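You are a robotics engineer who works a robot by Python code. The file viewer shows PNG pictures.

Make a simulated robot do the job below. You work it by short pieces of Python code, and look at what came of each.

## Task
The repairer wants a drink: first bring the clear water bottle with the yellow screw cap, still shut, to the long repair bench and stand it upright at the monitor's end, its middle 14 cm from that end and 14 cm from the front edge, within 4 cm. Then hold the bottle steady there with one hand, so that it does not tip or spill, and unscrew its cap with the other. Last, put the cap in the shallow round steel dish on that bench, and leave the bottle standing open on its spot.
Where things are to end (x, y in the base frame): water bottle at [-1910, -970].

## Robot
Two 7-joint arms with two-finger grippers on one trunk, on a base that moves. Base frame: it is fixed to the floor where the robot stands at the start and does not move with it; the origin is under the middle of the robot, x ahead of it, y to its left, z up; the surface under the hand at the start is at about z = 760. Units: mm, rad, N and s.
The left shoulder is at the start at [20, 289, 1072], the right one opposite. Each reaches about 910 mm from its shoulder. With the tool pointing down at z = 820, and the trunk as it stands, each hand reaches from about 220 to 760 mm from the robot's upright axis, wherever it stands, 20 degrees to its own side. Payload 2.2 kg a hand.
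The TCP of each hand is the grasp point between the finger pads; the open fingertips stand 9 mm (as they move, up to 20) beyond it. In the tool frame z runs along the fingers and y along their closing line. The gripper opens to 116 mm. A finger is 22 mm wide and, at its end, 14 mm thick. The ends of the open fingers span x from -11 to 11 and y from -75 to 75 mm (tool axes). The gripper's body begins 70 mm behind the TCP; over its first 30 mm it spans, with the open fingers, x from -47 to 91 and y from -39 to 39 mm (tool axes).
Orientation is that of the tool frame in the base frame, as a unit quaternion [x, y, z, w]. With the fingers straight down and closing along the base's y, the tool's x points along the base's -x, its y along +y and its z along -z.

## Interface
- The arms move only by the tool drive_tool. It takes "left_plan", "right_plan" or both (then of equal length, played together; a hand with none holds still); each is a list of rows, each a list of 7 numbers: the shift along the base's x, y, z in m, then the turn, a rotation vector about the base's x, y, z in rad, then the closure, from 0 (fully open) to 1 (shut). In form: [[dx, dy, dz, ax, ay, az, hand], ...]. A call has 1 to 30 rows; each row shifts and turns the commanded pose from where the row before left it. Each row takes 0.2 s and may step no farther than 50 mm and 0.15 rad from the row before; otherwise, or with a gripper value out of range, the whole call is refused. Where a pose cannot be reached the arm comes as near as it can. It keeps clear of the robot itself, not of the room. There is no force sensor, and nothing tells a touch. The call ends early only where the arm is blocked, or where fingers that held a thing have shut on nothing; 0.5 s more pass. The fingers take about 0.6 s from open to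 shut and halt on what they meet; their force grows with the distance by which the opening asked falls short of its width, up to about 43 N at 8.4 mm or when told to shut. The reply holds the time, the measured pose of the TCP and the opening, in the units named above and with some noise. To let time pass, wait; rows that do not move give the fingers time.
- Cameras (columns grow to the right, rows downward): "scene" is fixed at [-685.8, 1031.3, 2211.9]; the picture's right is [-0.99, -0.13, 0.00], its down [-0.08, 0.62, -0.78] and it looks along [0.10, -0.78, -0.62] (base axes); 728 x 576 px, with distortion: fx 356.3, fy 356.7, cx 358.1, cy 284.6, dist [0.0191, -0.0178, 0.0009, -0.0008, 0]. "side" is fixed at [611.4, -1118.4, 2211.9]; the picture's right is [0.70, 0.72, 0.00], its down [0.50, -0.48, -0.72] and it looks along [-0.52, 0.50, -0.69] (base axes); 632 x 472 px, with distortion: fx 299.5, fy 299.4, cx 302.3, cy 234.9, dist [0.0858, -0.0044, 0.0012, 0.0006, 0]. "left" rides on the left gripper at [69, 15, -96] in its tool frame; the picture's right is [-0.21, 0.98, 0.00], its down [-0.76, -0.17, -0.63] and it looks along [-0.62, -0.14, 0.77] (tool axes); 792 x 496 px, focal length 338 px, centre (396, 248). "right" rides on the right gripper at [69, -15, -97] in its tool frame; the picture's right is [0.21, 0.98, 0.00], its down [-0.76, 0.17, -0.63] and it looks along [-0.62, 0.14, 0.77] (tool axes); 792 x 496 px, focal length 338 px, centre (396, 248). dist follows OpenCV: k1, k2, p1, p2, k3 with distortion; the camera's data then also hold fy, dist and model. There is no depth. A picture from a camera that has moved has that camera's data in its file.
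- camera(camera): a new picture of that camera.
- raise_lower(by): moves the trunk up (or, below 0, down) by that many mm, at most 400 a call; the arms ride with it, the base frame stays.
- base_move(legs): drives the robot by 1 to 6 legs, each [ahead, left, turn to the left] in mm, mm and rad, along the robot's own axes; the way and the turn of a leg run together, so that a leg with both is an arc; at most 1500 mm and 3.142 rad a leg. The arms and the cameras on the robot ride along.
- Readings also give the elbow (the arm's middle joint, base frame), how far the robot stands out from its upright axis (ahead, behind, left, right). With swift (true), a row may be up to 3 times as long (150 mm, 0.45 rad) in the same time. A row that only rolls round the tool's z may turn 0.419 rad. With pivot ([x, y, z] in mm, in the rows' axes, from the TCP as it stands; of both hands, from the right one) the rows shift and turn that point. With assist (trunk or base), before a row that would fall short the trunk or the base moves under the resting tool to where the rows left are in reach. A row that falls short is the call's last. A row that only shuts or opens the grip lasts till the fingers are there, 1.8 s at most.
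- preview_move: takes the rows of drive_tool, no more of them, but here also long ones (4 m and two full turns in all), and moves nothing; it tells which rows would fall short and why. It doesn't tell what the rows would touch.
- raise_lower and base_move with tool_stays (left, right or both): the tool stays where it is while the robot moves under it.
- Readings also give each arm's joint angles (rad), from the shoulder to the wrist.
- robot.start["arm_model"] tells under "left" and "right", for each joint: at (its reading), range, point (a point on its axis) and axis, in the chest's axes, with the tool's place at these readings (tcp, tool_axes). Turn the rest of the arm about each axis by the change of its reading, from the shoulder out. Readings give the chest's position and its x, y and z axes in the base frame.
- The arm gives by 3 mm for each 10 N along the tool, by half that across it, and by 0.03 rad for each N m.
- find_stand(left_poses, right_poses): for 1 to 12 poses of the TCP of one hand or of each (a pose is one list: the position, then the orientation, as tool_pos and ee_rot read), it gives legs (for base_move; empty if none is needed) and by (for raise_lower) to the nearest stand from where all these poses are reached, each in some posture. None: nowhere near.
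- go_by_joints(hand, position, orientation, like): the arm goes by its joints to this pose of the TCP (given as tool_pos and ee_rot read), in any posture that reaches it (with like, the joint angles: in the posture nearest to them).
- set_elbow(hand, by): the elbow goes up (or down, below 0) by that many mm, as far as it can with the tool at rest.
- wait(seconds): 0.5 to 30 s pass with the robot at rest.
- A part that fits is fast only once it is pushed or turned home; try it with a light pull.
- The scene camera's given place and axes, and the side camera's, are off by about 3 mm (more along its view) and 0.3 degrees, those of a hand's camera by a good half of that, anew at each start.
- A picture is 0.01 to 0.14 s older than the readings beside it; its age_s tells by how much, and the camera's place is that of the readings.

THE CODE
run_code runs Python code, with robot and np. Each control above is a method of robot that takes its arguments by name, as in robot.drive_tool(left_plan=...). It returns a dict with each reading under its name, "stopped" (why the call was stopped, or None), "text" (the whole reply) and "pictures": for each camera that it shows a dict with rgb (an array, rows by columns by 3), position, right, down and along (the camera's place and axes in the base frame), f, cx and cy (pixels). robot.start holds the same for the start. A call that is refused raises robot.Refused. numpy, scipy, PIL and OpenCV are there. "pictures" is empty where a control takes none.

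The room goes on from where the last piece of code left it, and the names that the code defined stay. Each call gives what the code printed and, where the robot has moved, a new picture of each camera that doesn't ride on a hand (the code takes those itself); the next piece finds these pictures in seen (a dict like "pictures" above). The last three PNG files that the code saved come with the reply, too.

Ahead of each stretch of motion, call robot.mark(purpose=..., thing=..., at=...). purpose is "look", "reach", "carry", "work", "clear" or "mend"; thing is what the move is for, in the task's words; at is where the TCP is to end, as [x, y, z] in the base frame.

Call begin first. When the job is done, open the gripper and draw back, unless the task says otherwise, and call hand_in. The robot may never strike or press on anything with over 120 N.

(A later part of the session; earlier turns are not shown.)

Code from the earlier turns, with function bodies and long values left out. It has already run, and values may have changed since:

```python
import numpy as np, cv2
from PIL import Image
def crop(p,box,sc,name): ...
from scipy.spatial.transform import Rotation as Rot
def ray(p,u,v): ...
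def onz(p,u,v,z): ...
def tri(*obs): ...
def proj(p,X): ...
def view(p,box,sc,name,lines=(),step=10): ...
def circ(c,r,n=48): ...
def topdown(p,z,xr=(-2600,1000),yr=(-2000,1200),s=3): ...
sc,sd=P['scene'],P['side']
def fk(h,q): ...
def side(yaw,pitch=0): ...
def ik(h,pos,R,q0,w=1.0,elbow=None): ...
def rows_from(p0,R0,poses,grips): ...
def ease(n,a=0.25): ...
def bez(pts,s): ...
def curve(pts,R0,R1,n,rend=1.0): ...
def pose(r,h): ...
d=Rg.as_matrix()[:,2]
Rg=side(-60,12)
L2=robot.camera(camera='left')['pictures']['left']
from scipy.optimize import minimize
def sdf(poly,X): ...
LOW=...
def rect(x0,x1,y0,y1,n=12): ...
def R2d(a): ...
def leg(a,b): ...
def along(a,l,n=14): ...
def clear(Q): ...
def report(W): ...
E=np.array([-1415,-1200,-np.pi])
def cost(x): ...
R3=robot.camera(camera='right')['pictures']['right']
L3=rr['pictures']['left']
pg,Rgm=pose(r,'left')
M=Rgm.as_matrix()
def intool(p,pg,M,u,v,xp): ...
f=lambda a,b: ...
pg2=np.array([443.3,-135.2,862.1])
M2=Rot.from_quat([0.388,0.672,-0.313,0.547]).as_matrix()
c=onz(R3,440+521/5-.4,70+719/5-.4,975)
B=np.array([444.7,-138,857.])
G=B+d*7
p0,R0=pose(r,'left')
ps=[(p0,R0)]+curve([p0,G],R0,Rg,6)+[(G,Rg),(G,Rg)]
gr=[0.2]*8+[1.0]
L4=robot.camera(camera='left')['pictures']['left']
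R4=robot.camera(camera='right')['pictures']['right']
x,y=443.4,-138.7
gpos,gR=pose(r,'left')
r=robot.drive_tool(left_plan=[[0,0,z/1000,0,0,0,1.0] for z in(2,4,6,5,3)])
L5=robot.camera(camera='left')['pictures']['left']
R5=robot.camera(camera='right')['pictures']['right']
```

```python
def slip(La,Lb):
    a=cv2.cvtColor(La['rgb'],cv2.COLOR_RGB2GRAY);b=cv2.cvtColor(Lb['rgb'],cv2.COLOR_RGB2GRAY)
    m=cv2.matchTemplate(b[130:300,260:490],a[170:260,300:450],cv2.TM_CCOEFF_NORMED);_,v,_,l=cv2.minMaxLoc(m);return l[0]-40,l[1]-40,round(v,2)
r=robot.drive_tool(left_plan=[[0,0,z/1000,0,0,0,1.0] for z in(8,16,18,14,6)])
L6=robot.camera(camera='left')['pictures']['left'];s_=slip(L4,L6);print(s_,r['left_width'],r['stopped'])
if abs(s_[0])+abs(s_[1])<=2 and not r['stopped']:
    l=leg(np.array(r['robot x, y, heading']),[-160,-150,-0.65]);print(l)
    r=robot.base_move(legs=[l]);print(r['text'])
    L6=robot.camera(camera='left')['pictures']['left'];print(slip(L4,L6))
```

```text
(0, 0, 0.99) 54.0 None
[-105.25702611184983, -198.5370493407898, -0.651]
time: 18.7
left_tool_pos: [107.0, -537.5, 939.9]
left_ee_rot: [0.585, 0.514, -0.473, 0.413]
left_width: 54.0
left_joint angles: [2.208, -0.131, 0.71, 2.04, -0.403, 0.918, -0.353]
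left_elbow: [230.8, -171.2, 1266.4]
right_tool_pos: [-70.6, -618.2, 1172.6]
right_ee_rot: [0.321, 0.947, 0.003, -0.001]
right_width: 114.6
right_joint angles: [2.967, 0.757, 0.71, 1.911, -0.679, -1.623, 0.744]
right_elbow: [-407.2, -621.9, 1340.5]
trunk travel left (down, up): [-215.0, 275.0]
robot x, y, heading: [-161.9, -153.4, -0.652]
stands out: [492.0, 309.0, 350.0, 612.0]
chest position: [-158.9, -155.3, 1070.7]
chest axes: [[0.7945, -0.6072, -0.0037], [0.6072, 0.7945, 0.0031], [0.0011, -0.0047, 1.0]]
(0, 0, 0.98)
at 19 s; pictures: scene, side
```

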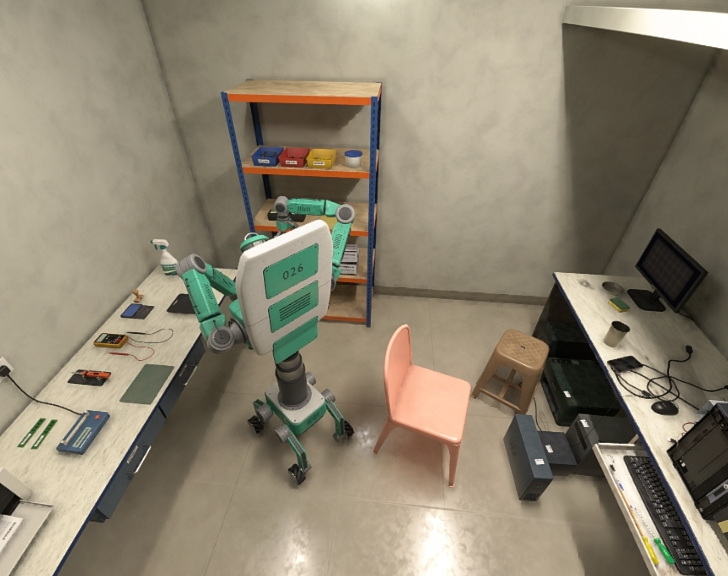

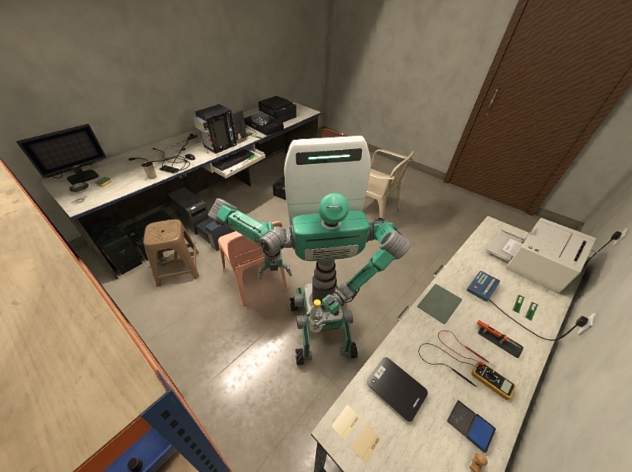

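```python
R6=robot.camera(camera='right')['pictures']['right']
P3=lambda poly,z=0:[[*p,z] for p in list(poly)+[poly[0]]]
view(R6,(0,0,792,496),1.7,'a.png',[P3(LOW['chair']),[[-508,-1168,0],[-508,-1168,1000]],[[-508,-1168,0],[430,-1148,0]]],50)
A0=np.array(r['robot x, y, heading'])
fb=np.array([(275,225),(275,-225),(-275,-225),(-275,225)])@R2d(A0[2]).T+A0[:2]
view(seen['scene'],(220,360,400,510),6,'b.png',[P3(fb),P3(fb,50)])
W0=[[-269,-544,-2.6],[-1025,-1000,-2.61]]
s=minimize(cost,(np.array(W0)/[100,100,.3]).ravel(),method='Nelder-Mead',options=dict(maxfev=500))
W=[A0]+[w*[100,100,.3] for w in s.x.reshape(-1,3)]+[E];print(s.fun);report(W)
```

```text
1870.1109993560397
[-263.81 -552.25   -2.62] [478.39 -89.05  -1.97] {'chair': 109, 'bench0': 126, 'shelf': 77}
[-1024.44  -992.96    -2.61] [8.7909e+02 1.4000e-01 1.0000e-02] {'chair': 54, 'stool': 91, 'shelf': 51, 'wall': 119}
[-1415.   -1200.      -3.14] [436.25  98.63  -0.53] {'chair': 196, 'stool': 52, 'bench1': 75, 'shelf': 200, 'wall': 62}
at 19 s; pictures: a.png, b.png
```

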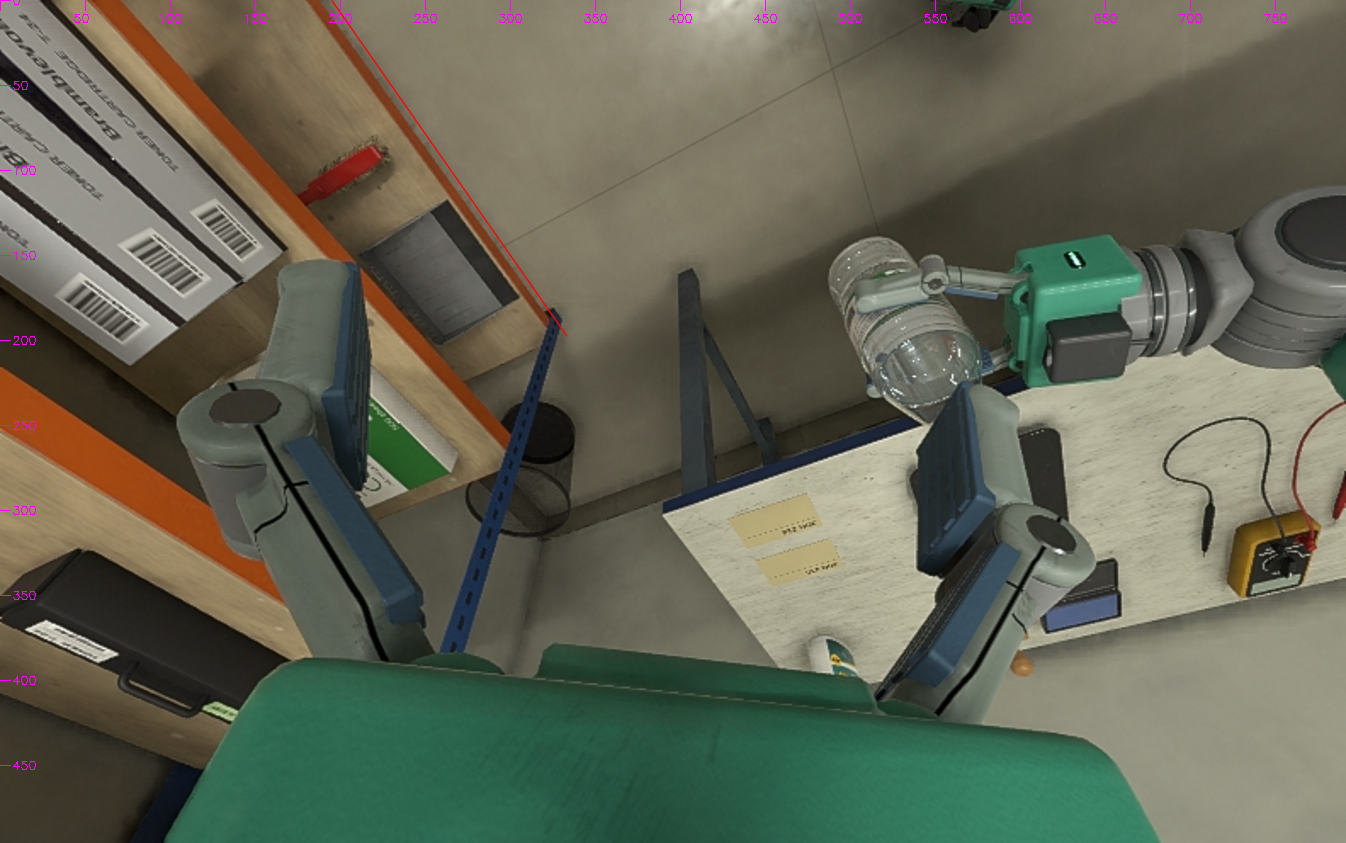

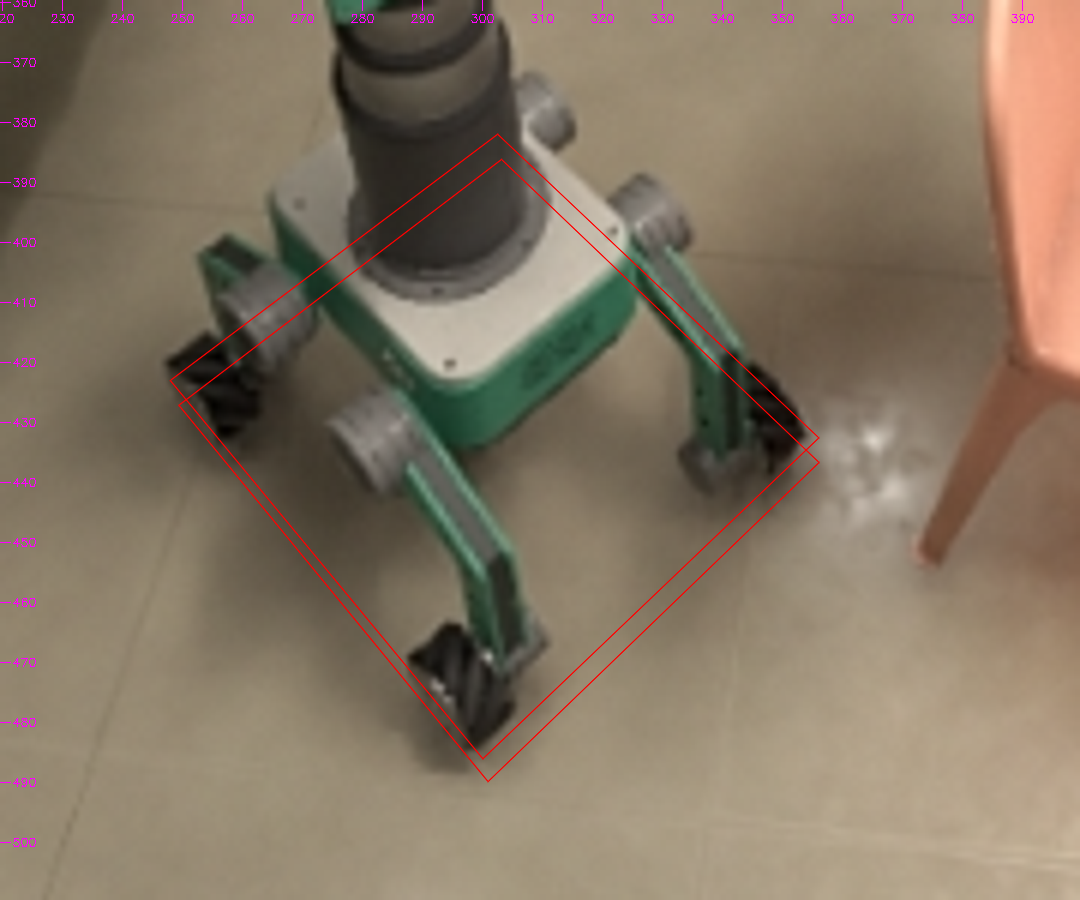

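```python
r=robot.base_move(legs=[leg(A0,W[1])]);print(r['text'])
L6=robot.camera(camera='left')['pictures']['left'];print(slip(L4,L6))
R7=robot.camera(camera='right')['pictures']['right']
view(R7,(0,0,792,496),1.7,'a.png',[P3(LOW['chair']),P3(LOW['stool']),[[-508,-1168,0],[-508,-1168,1000]],[[-600,-1630,0],[-2000,-1654,0]],[[-1769,-1118,750],[-1780,-500,750]],circ([-1910,-970,750],32)],50)
A0=np.array(r['robot x, y, heading']);report([A0]+W[2:])
```

```text
time: 23.8
left_tool_pos: [-722.6, -647.9, 939.2]
left_ee_rot: [0.751, -0.202, -0.606, -0.165]
left_width: 54.0
left_joint angles: [2.208, -0.129, 0.71, 2.042, -0.405, 0.92, -0.353]
left_elbow: [-434.1, -902.8, 1264.8]
right_tool_pos: [-728.1, -453.3, 1172.3]
right_ee_rot: [0.966, 0.257, 0.001, 0.001]
right_width: 114.6
right_joint angles: [2.967, 0.757, 0.71, 1.911, -0.679, -1.621, 0.745]
right_elbow: [-601.6, -142.7, 1344.1]
trunk travel left (down, up): [-215.0, 275.0]
robot x, y, heading: [-259.5, -552.1, -2.617]
stands out: [492.0, 297.0, 350.0, 612.0]
chest position: [-267.6, -550.0, 1071.3]
chest axes: [[-0.8679, -0.4968, -0.0038], [0.4968, -0.8679, 0.0033], [-0.0049, 0.001, 1.0]]
cut short: leg 1
(0, 0, 0.97)
[-1024.44  -992.96    -2.61] [ 8.8288e+02 -4.0100e+00  1.0000e-02] {'chair': 54, 'stool': 91, 'shelf': 48, 'wall': 119}
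[-1415.   -1200.      -3.14] [436.25  98.63  -0.53] {'chair': 196, 'stool': 52, 'bench1': 75, 'shelf': 200, 'wall': 62}
at 24 s; pictures: scene, side, a.png
```

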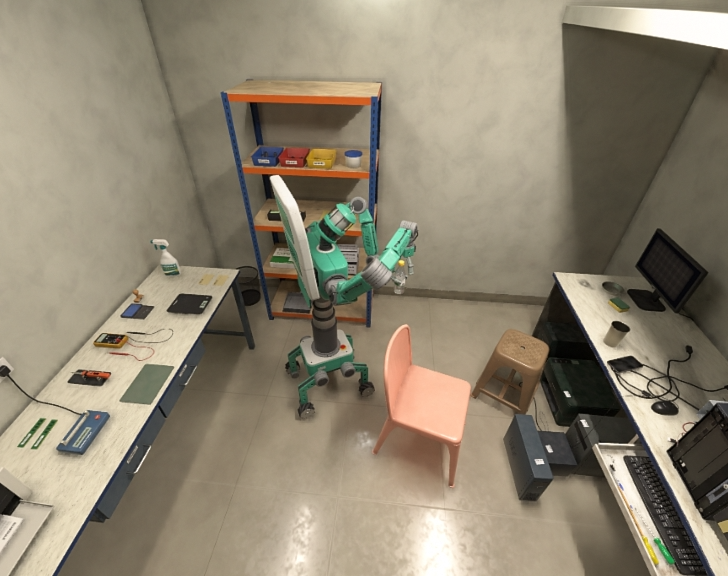

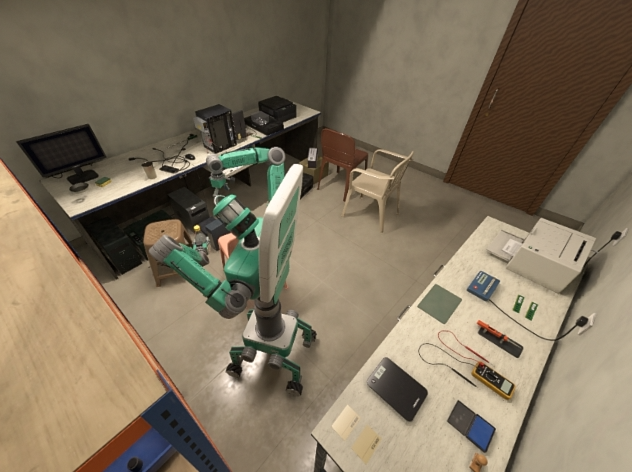

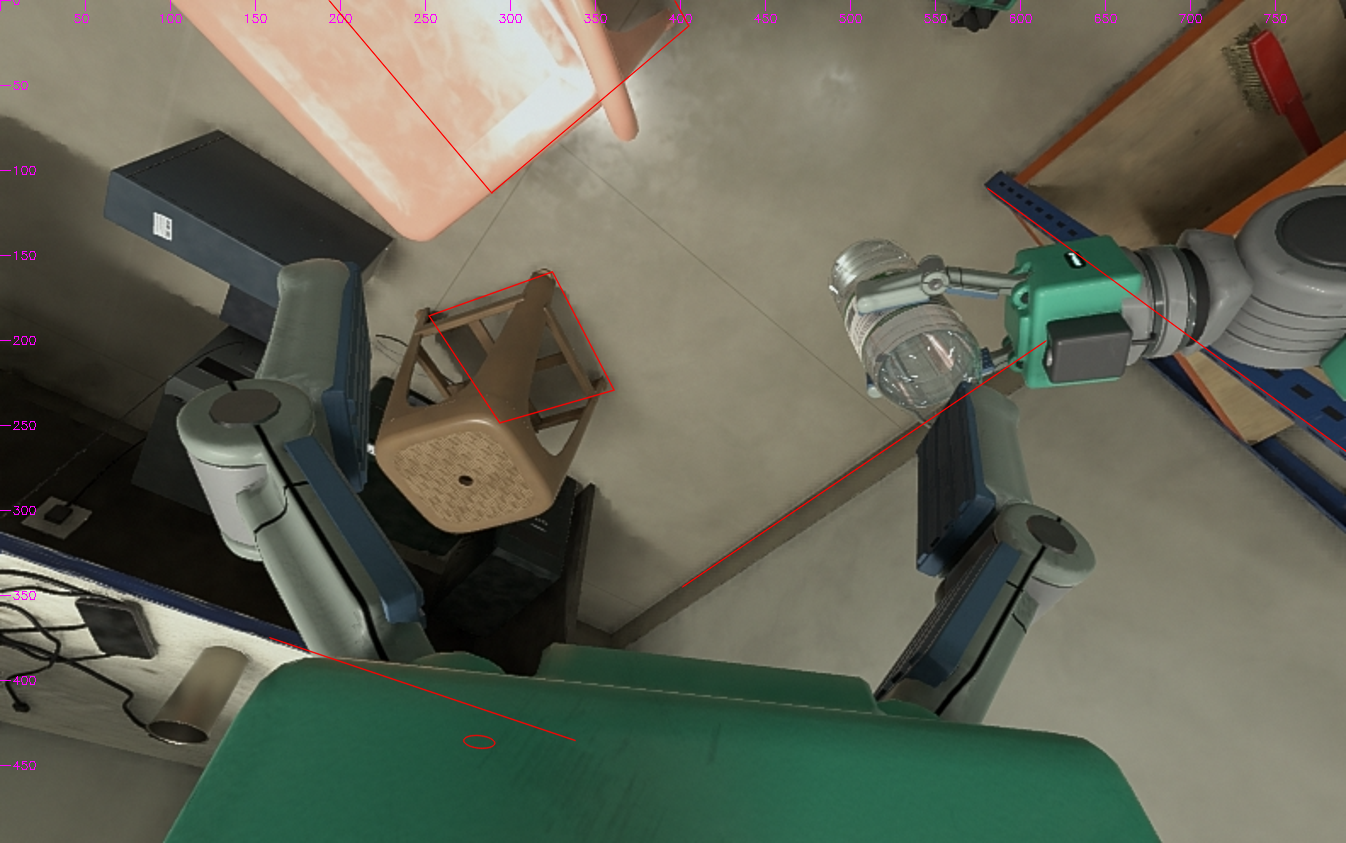

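```python
print(r['stopped'])
W2=np.array([-1026,-991,-2.615])
report([A0,W2,E])
r=robot.base_move(legs=[leg(A0,W2),leg(W2,E)]);print(r['text'],r['stopped'])
L7=robot.camera(camera='left')['pictures']['left'];print(slip(L4,L7))
R7=robot.camera(camera='right')['pictures']['right']
view(R7,(0,0,792,496),1.8,'a.png',[[[-2200,-1126,750],[-1769,-1118,750],[-1780,-500,750]],circ([-1910,-970,750],32)],50)
view(L7,(0,0,792,496),1.5,'b.png',[],50)
```

```text
None
[-1026.    -991.      -2.62] [883.25  -4.91   0.  ] {'chair': 53, 'stool': 89, 'shelf': 49, 'wall': 122}
[-1415.   -1200.      -3.14] [435.   101.73  -0.53] {'chair': 195, 'stool': 50, 'bench1': 75, 'shelf': 202, 'wall': 63}
time: 31.2
left_tool_pos: [-1866.6, -1049.3, 939.6]
left_ee_rot: [0.674, -0.389, -0.544, -0.315]
left_width: 54.0
left_joint angles: [2.208, -0.131, 0.71, 2.04, -0.403, 0.92, -0.353]
left_elbow: [-1740.3, -1412.2, 1268.3]
right_tool_pos: [-1773.9, -879.2, 1171.9]
right_ee_rot: [1.0, 0.002, 0.001, 0.001]
right_width: 114.6
right_joint angles: [2.967, 0.757, 0.71, 1.911, -0.679, -1.623, 0.744]
right_elbow: [-1510.0, -668.5, 1338.5]
trunk travel left (down, up): [-215.0, 275.0]
robot x, y, heading: [-1419.7, -1192.6, -3.141]
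stands out: [492.0, 300.0, 350.0, 612.0]
chest position: [-1423.2, -1188.8, 1070.2]
chest axes: [[-1.0, -0.0017, -0.0034], [0.0017, -1.0, 0.0027], [-0.0035, 0.0027, 1.0]] None
(0, 0, 0.95)
at 31 s; pictures: scene, side, a.png, b.png
```

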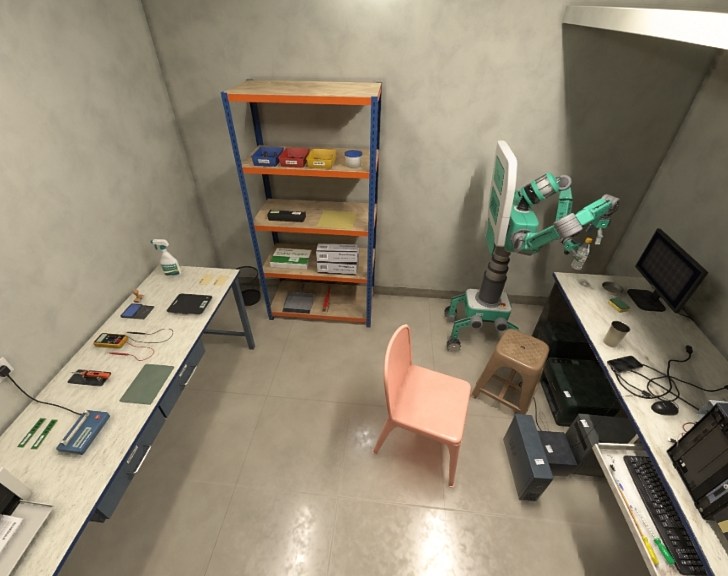

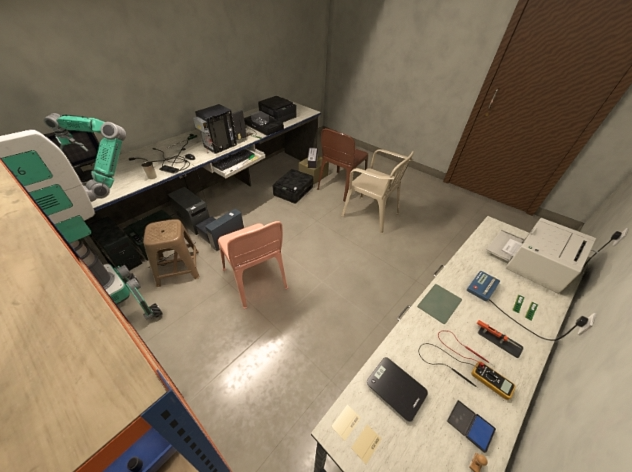

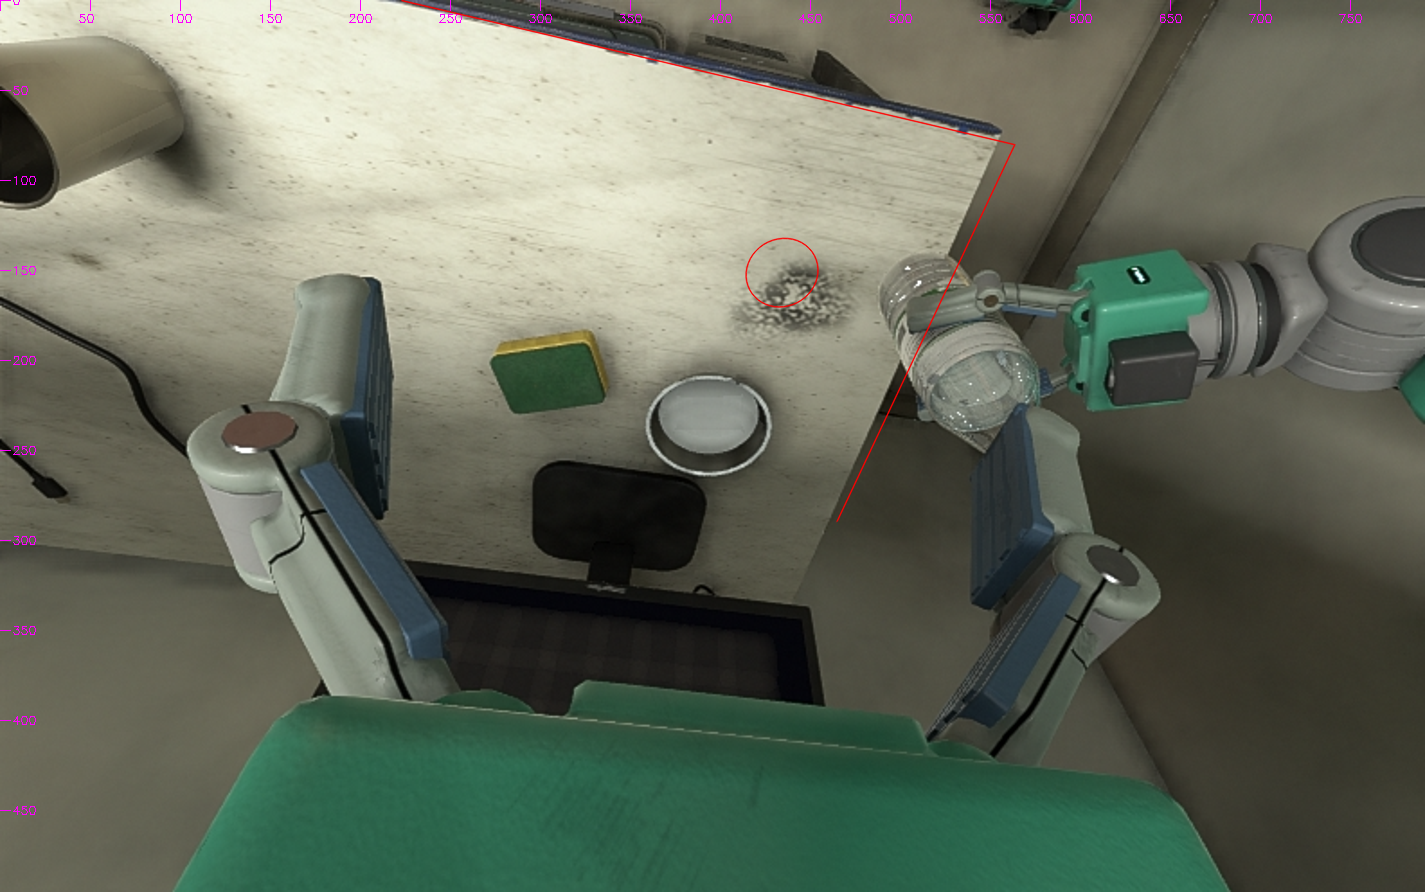

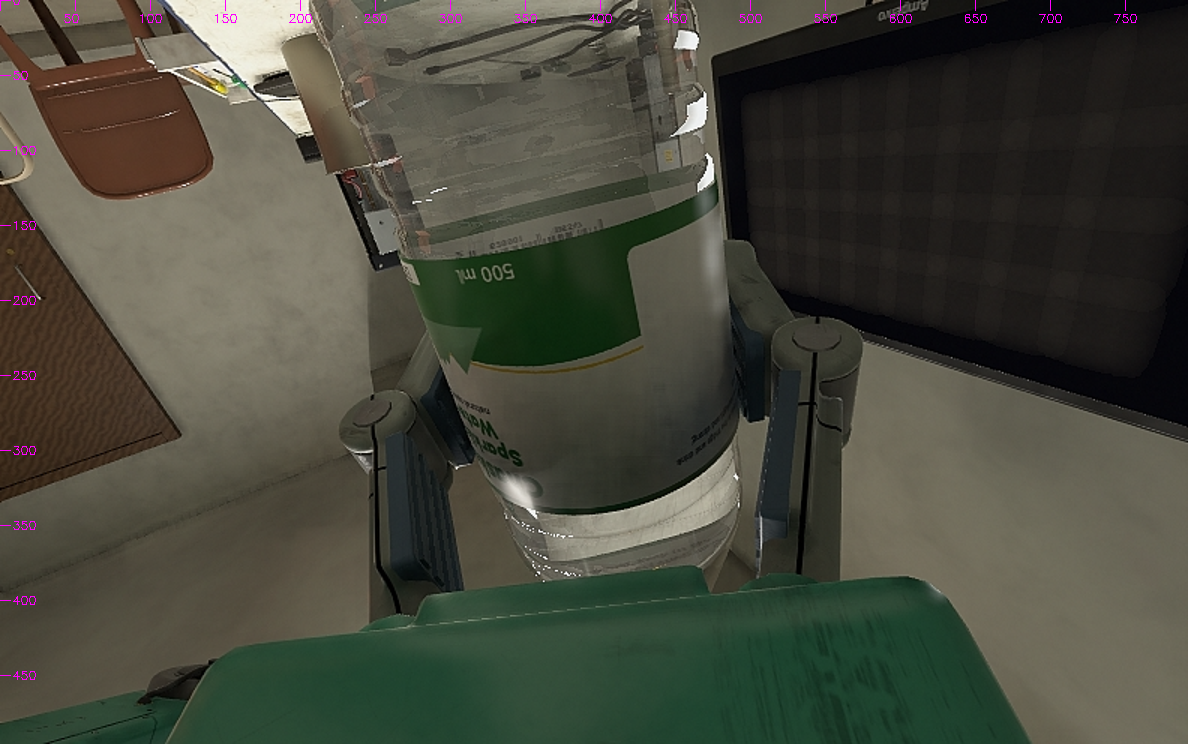

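```python
view(R7,(520,50,580,110),12,'a.png')
view(R7,(260,130,480,280),6,'b.png')
view(L7,(100,0,280,130),7,'c.png',[[[-1767,-1105,z],[-1822,1900,z]] for z in(750,760)])
print('corner',tri((R7,555.5,75),(sc,553.5,271.7),(sd,70.5,217)))
print('corner',tri((R7,555.5,75),(sc,553.5,271.7)),tri((R7,555.5,75),(sd,70.5,217)))
print('stain',tri((R7,441,162),(sc,584,283.3)),tri((R7,441,162),(sd,79.7,199.8)))
print('dish',tri((R7,393.5,235.5),(sc,612.5,287.5)),tri((R7,393.5,235.5),(sd,79,186.3)))
for z in(750,760):print(onz(R7,555.5,75,z),onz(R7,527,140,z),onz(R7,441,332,z),onz(R7,240,4,z))
```

```text
corner (array([-1766.7, -1112.6,   750.4]), [7.9, 2.5, 5.9])
corner (array([-1762.5, -1100.7,   760.3]), [2.4, 2.4]) (array([-1768.1, -1112.5,   747.4]), [6.8, 6.8])
stain (array([-1915.3,  -982.3,   768.7]), [1.3, 1.3]) (array([-1926.4,  -996.9,   755.3]), [11.8, 11.8])
dish (array([-2063.2,  -936.7,   785.3]), [0.5, 0.5]) (array([-2068.7,  -946.6,   782.8]), [9.7, 9.7])
[-1765.65361995 -1104.06728363   750.        ] [-1860.07573958 -1107.44215979   750.        ] [-2356.53914782 -1120.74684098   750.        ] [-1776.93484894  -679.3454161    750.        ]
[-1764.50801833 -1099.3873515    760.        ] [-1857.10766895 -1102.69708819   760.        ] [-2343.98869139 -1115.74497183   760.        ] [-1775.57150501  -682.86316526   760.        ]
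at 31 s; pictures: a.png, b.png, c.png
```

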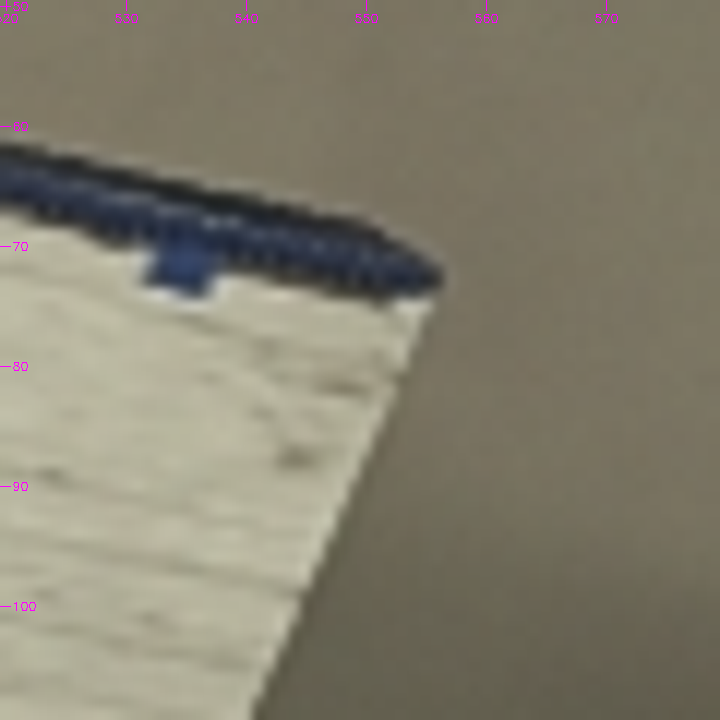

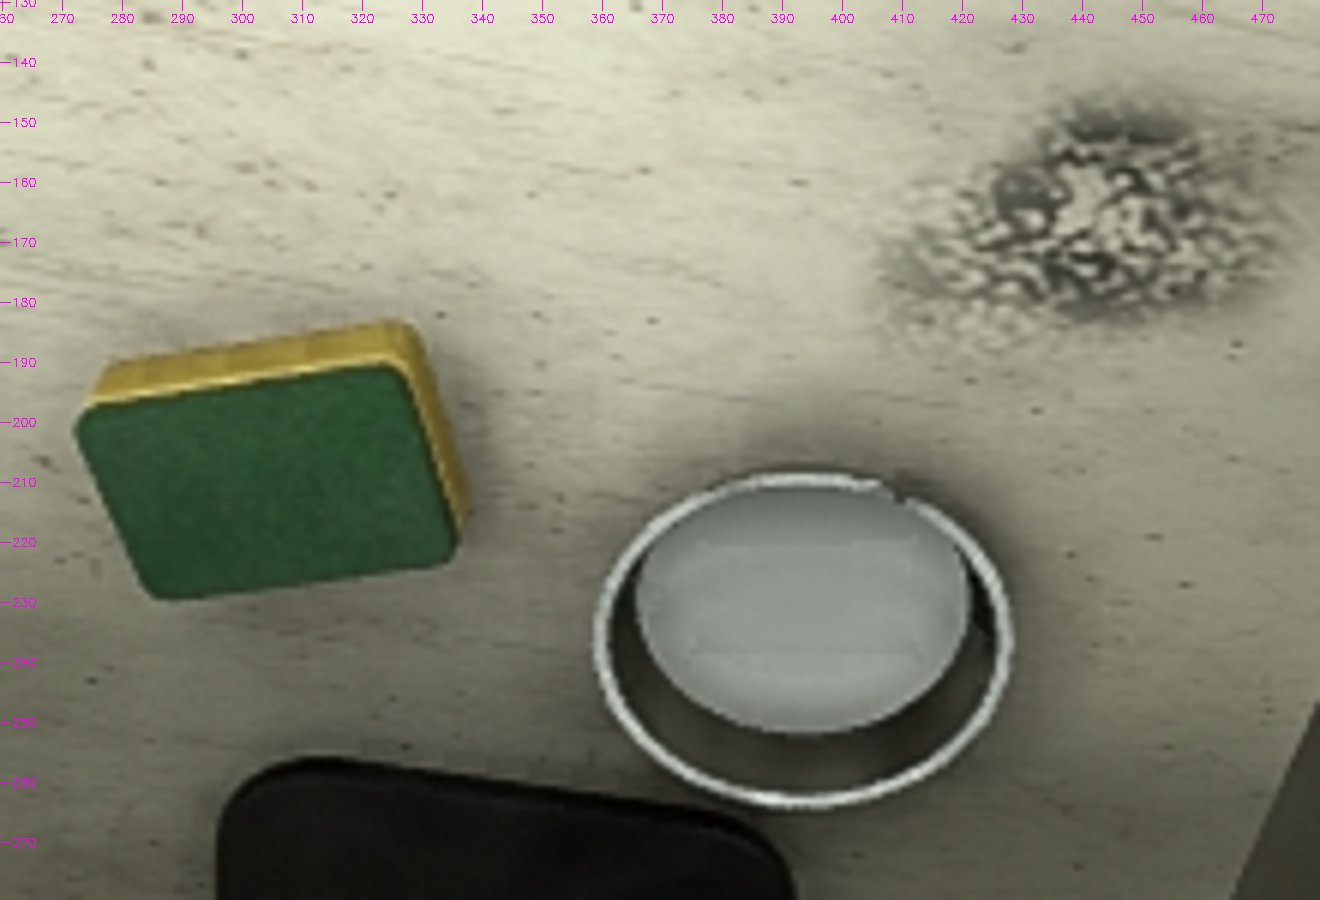

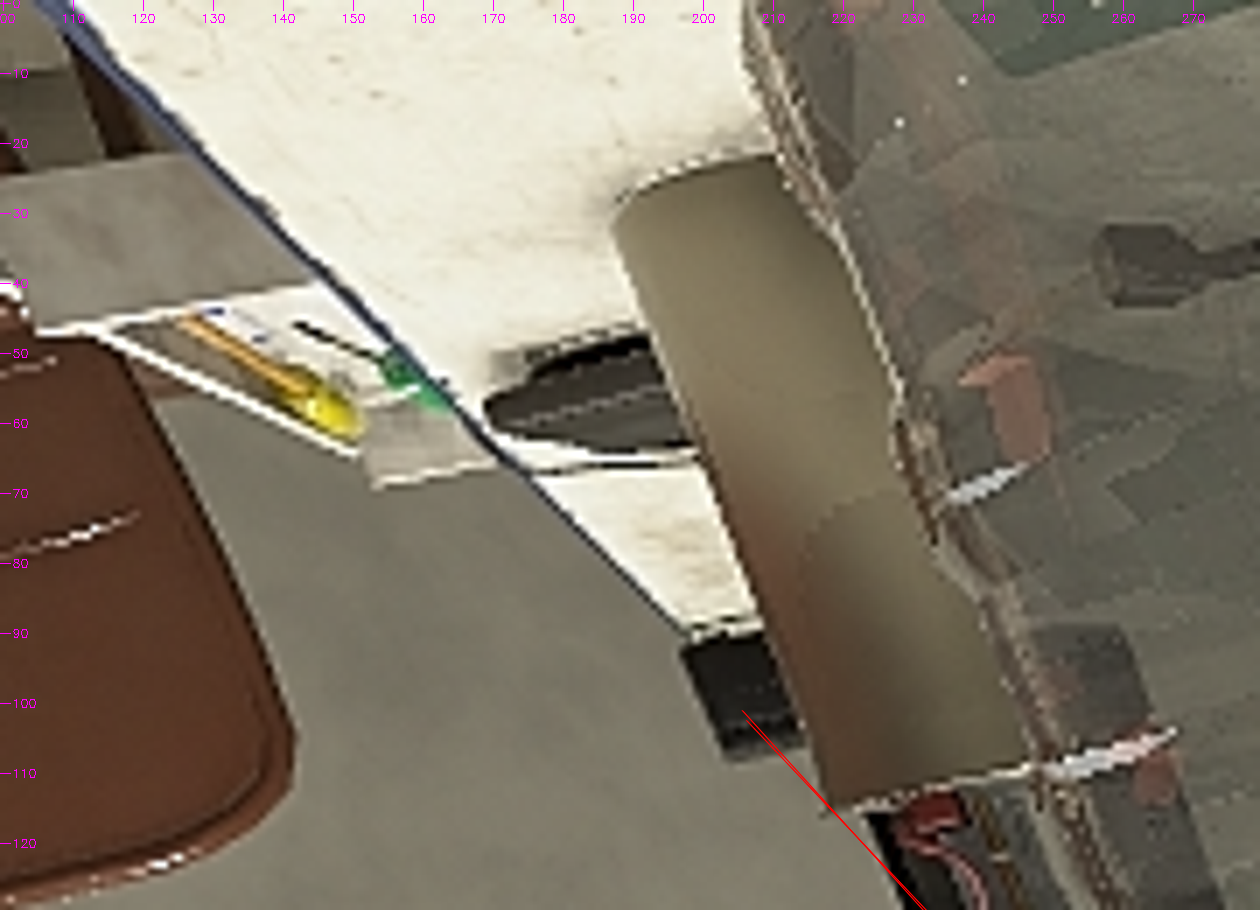

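```python
from scipy.ndimage import map_coordinates
def edge(p,a,b,n=30,w=4,sign=1):
    g=p['rgb'].astype(float).mean(2);a=np.array(a,float);b=np.array(b,float);t=(b-a)/np.linalg.norm(b-a);nn=np.array([-t[1],t[0]]);out=[]
    s=np.linspace(-w,w,16*w+1)
    for k in np.linspace(0,1,n):
        c=a+(b-a)*k;v=sum(map_coordinates(g,[c[1]+s*nn[1]+j*t[1],c[0]+s*nn[0]+j*t[0]],order=3,mode='nearest') for j in(-1,0,1));dv=sign*np.gradient(v);out.append(c+nn*s[np.argmax(dv)])
    return np.array(out)
def plane(p,uv):
    D=np.array([ray(p,*q)[1] for q in uv])
    for _ in range(3):
        n=np.linalg.svd(D)[2][-1];e=np.abs(D@n);D=D[e<=np.quantile(e,.88)]
    return n,n@p['position']
e1=edge(L7,(112,2),(194,86),sign=-1);e2=edge(R7,(240,4),(550,74),sign=1)
def inter(pa,pb,y):
    (n1,d1),(n2,d2)=pa,pb
    return np.linalg.solve([[n1[0],n1[2]],[n2[0],n2[2]]],[d1-n1[1]*y,d2-n2[1]*y]).round(1)
pl7,pr7=plane(L7,e1),plane(R7,e2)
for y in(-1100,-800,-600,-400):print(y,inter(pl7,pr7,y))
for z in(750,755,760):
    print(z,[onz(L7,u,v,z)[:2].round() for u,v in((188,30),(198,24),(209,21.7))],[onz(R7,u/1.8,v/1.8,z)[:2].round() for u,v in((110,37),(150,57),(175,88),(184,120))])
```

```text
-1100 [-1764.3   764.3]
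-800 [-1772.4   764. ]
-600 [-1777.7   763.8]
-400 [-1783.1   763.6]
750 [array([-1842.,  -408.]), array([-1859.,  -439.]), array([-1876.,  -444.])] [array([-1844.,  -455.]), array([-1851.,  -479.]), array([-1869.,  -490.]), array([-1890.,  -490.])]
755 [array([-1841.,  -434.]), array([-1858.,  -464.]), array([-1874.,  -469.])] [array([-1843.,  -459.]), array([-1850.,  -482.]), array([-1867.,  -494.]), array([-1889.,  -493.])]
760 [array([-1841.,  -461.]), array([-1856.,  -489.]), array([-1872.,  -494.])] [array([-1841.,  -463.]), array([-1848.,  -486.]), array([-1865.,  -497.]), array([-1887.,  -497.])]
at 31 s; pictures: none, as the robot has not moved
```

```python
x,y=444.9,-138.2
view(L3,(330,175,450,290),9,'a.png',[circ([x,y,975],15),circ([x,y,964],15.5),circ([x,y,960.5],15.5),circ([x,y,955.5],16.5)],10)
Rz=lambda a:Rot.from_rotvec([0,0,a])
DOWN=Rot.from_quat([0,1,0,0])
pl,Rl=pose(r,'left');pr,Rr=pose(r,'right')
off=gpos-np.array([444.9,-138.6,gpos[2]])
RL=Rz(np.pi)*gR;TL=np.array([-1910,-968,854.5])+Rz(np.pi).apply(off);print(TL)
CH=np.array(r['chest position']);CA=Rot.from_matrix(np.array(r['chest axes']).T)
def ikw(h,p,R,q):return ik(h,CA.inv().apply(p-CH),CA.inv()*R,q)
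q=np.array(r['right_joint angles'])
for a in (1.9,2.1,2.3):
    qq,e=ikw('right',np.array([-1910,-968,985.]),Rz(np.pi-a)*DOWN,q+[0,0,0,0,0,0,a]);print(a,qq.round(2),e,(CA.apply(fk('right',qq)[2][3])+CH).round())
n=18
psl=curve([pl,TL+[0,0,70],TL+[0,0,40],TL+[0,0,7]],Rl,RL,13)+[(TL+[0,0,z],RL) for z in(5,3.2,1.6,.5,0)]
psr=curve([pr,np.array([-1890,-955,1150.]),np.array([-1910,-968,1035.])],Rr,Rz(np.pi-2.1)*DOWN,n)
rl,rr_=rows_from(pl,Rl,psl,[1]*n),rows_from(pr,Rr,psr,np.linspace(0.05,.45,n))
print(np.linalg.norm(np.array(rr_)[:,3:6],axis=1).max())
print(robot.preview_move(left_plan=rl,right_plan=rr_)['text'])
```

```text
[-1912.5  -963.5   854.5]
1.9 [ 2.44  0.47  0.7   1.78 -0.84 -1.15  2.7 ] 0.002561752073908624 [-1675.  -757.  1310.]
2.1 [ 2.44  0.47  0.7   1.78 -0.84 -1.15  2.9 ] 0.0025617226856857332 [-1675.  -757.  1310.]
2.3 [ 2.52  0.37  0.56  1.78 -0.7  -1.06  3.  ] 0.004414118038506641 [-1664.  -786.  1335.]
0.14656354666645457
every row is in reach
at 31 s; pictures: scene, side, a.png
```

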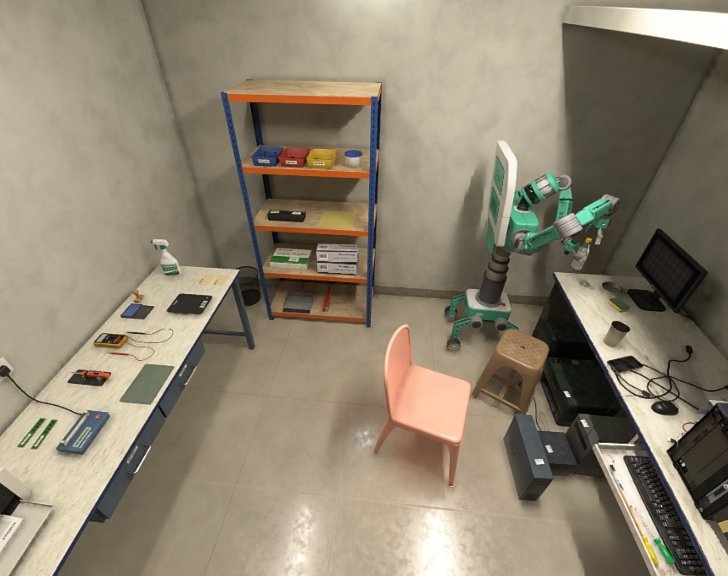

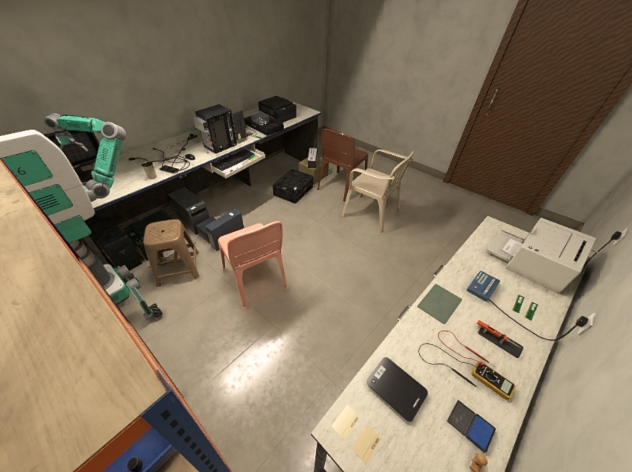

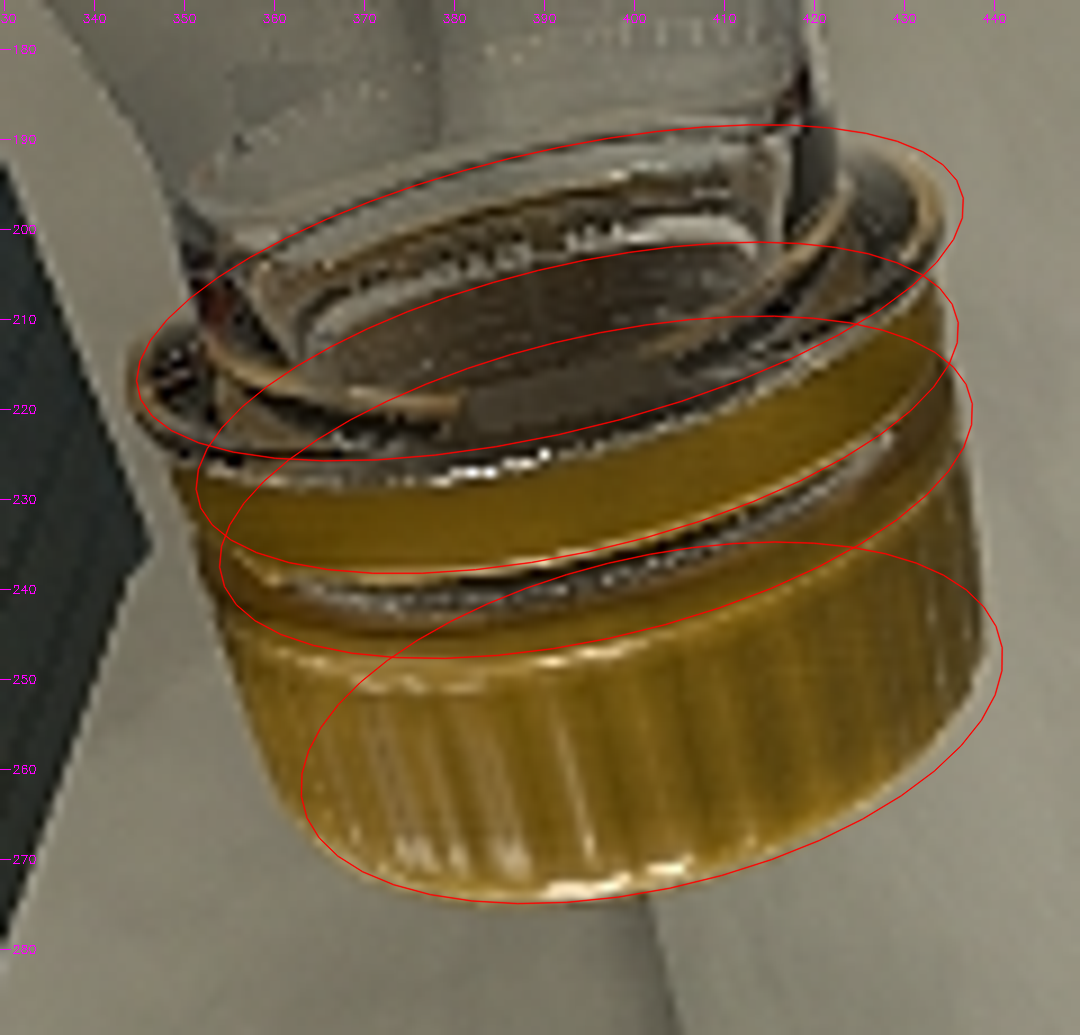

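```python
robot.mark(purpose='carry',thing='clear water bottle with the yellow screw cap',at=TL.tolist())
r=robot.drive_tool(left_plan=rl,right_plan=rr_);print(r['text'])
L8=robot.camera(camera='left')['pictures']['left'];print(slip(L4,L8))
R8=robot.camera(camera='right')['pictures']['right']
view(R8,(0,0,792,496),1.8,'a.png',[circ([-1910,-968,976],15),circ([-1910,-968,762],30)],50)
view(L8,(0,0,792,496),1.5,'b.png',[circ([-1910,-968,760],28)],50)
print((pose(r,'left')[1]*RL.inv()).as_rotvec())
```

```text
time: 35.4
left_tool_pos: [-1911.6, -964.1, 858.0]
left_ee_rot: [0.674, -0.388, -0.544, -0.314]
left_width: 54.0
left_joint angles: [1.834, -0.227, 0.792, 1.613, -0.419, 0.759, -0.538]
left_elbow: [-1781.4, -1383.2, 1139.6]
right_tool_pos: [-1910.1, -967.3, 1034.9]
right_ee_rot: [-0.495, 0.869, -0.002, 0.0]
right_width: 62.4
right_joint angles: [2.63, 0.316, 0.508, 1.73, -0.552, -1.133, 2.697]
right_elbow: [-1634.4, -805.6, 1364.9]
left joints allow a turn about the tool's z of: [0.524, -4.712]
right joints allow a turn about the tool's z of: [1.047, -6.109]
trunk travel left (down, up): [-215.0, 275.0]
robot x, y, heading: [-1419.7, -1192.6, -3.141]
stands out: [546.0, 300.0, 356.0, 466.0]
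chest position: [-1421.1, -1191.1, 1070.8]
chest axes: [[-1.0, -0.0018, -0.0036], [0.0018, -1.0, 0.0017], [-0.0036, 0.0017, 1.0]]
(0, 0, 0.89)
[5.60113740e-05 3.21265238e-03 9.40190921e-04]
at 35 s; pictures: scene, side, a.png, b.png
```

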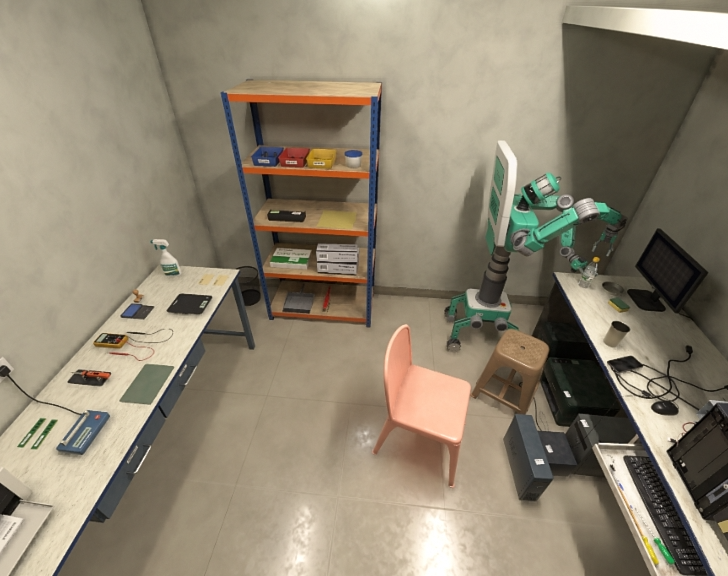

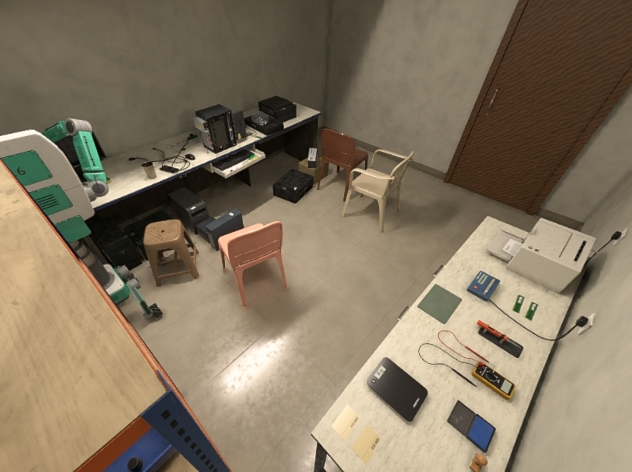

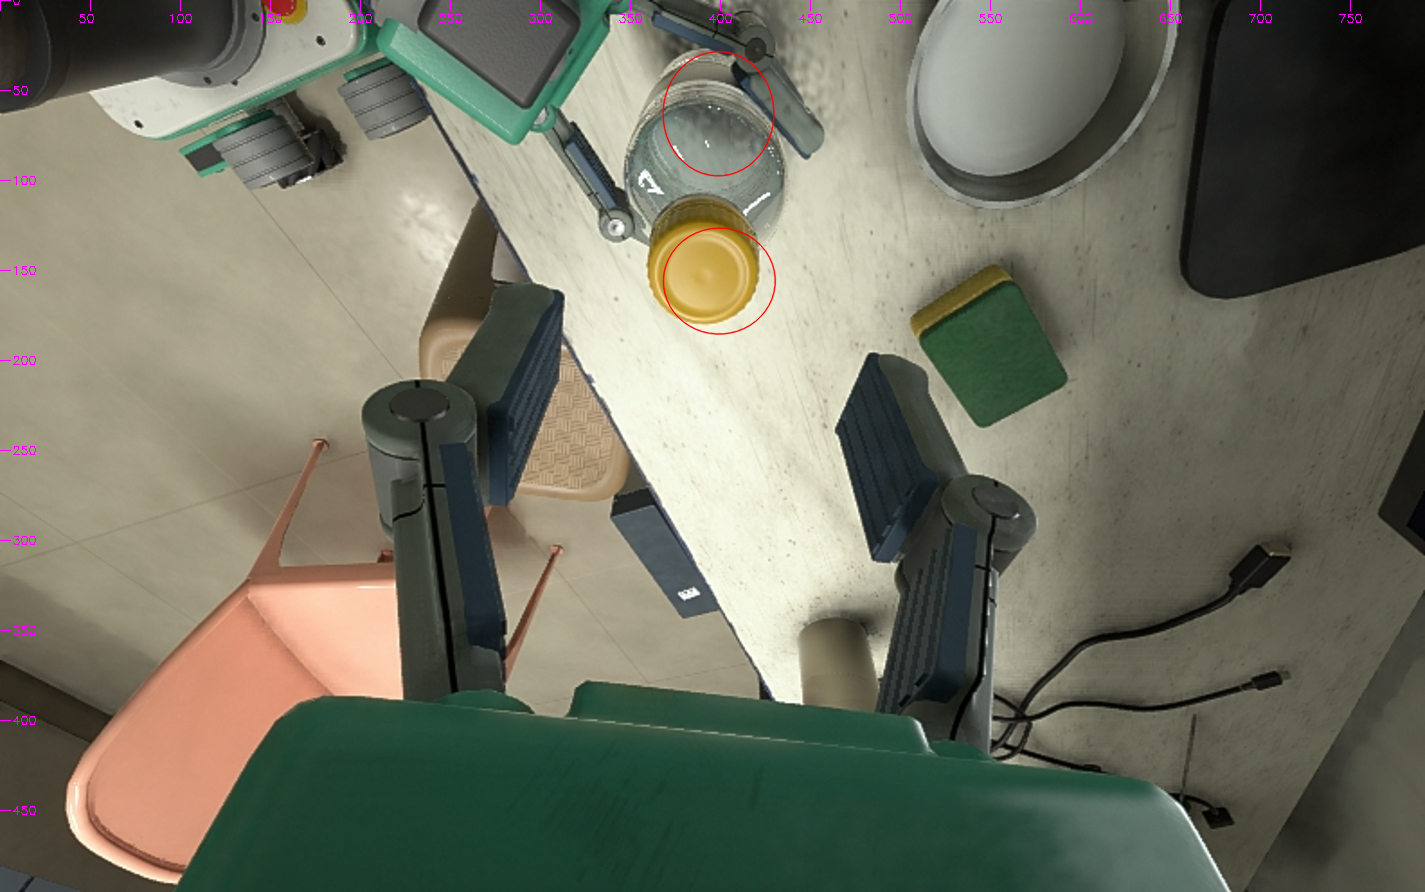

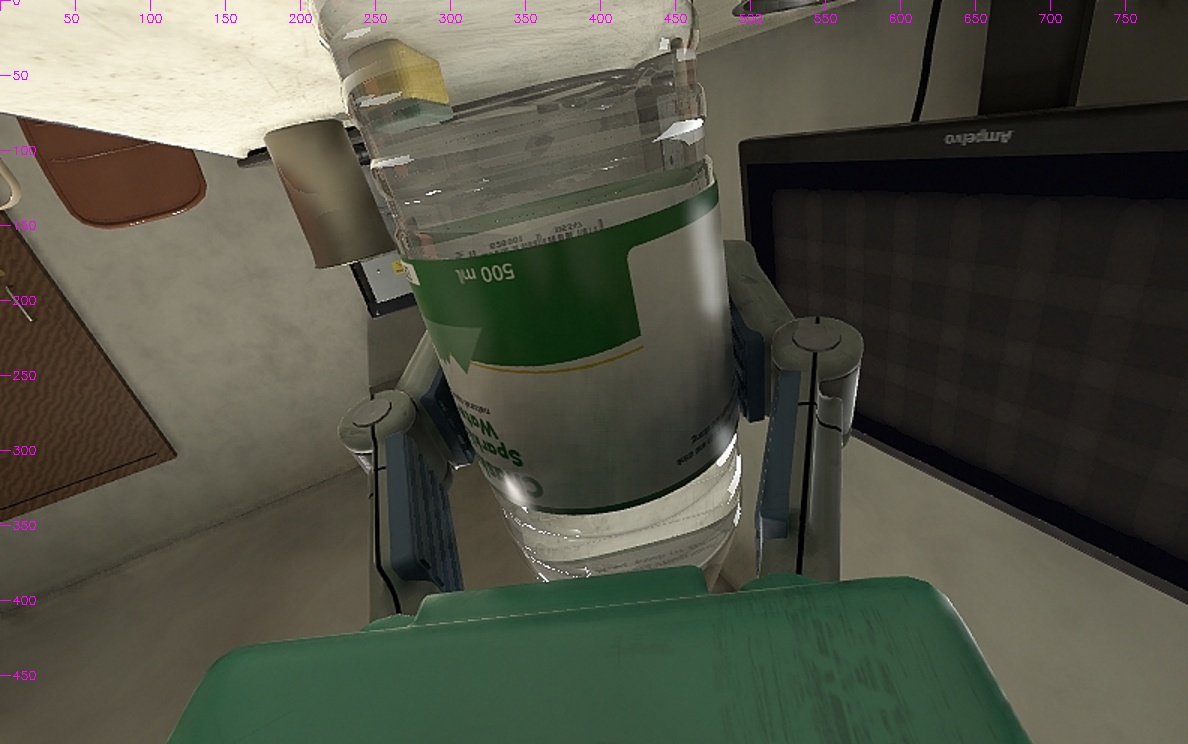

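```python
pr,Rr=pose(r,'right');Mr=Rr.as_matrix()
pads=[[pr+Mr@[a,s*w,b] for a,w,b in((-11,34.5,-20),(11,34.5,-20),(11,31.2,19),(-11,31.2,19),(-11,34.5,-20))] for s in(-1,1)]
for z in(972,976,980):print(z,onz(R8,391,153.5,z))
c=onz(R8,391,153.5,976)
view(R8,(250,90,530,330),5,'a.png',pads+[circ(c,14.5)],20)
view(R8,(335,15,465,195),6,'b.png',[circ(c,14.5),circ(c-[0,0,20],16.5),circ(c-[0,0,75],29),circ(c-[0,0,205],31)],20)
```

```text
972 [-1906.28455596  -969.46223791   972.        ]
976 [-1906.90441548  -971.0864544    976.        ]
980 [-1907.524275    -972.71067088   980.        ]
at 35 s; pictures: a.png, b.png
```

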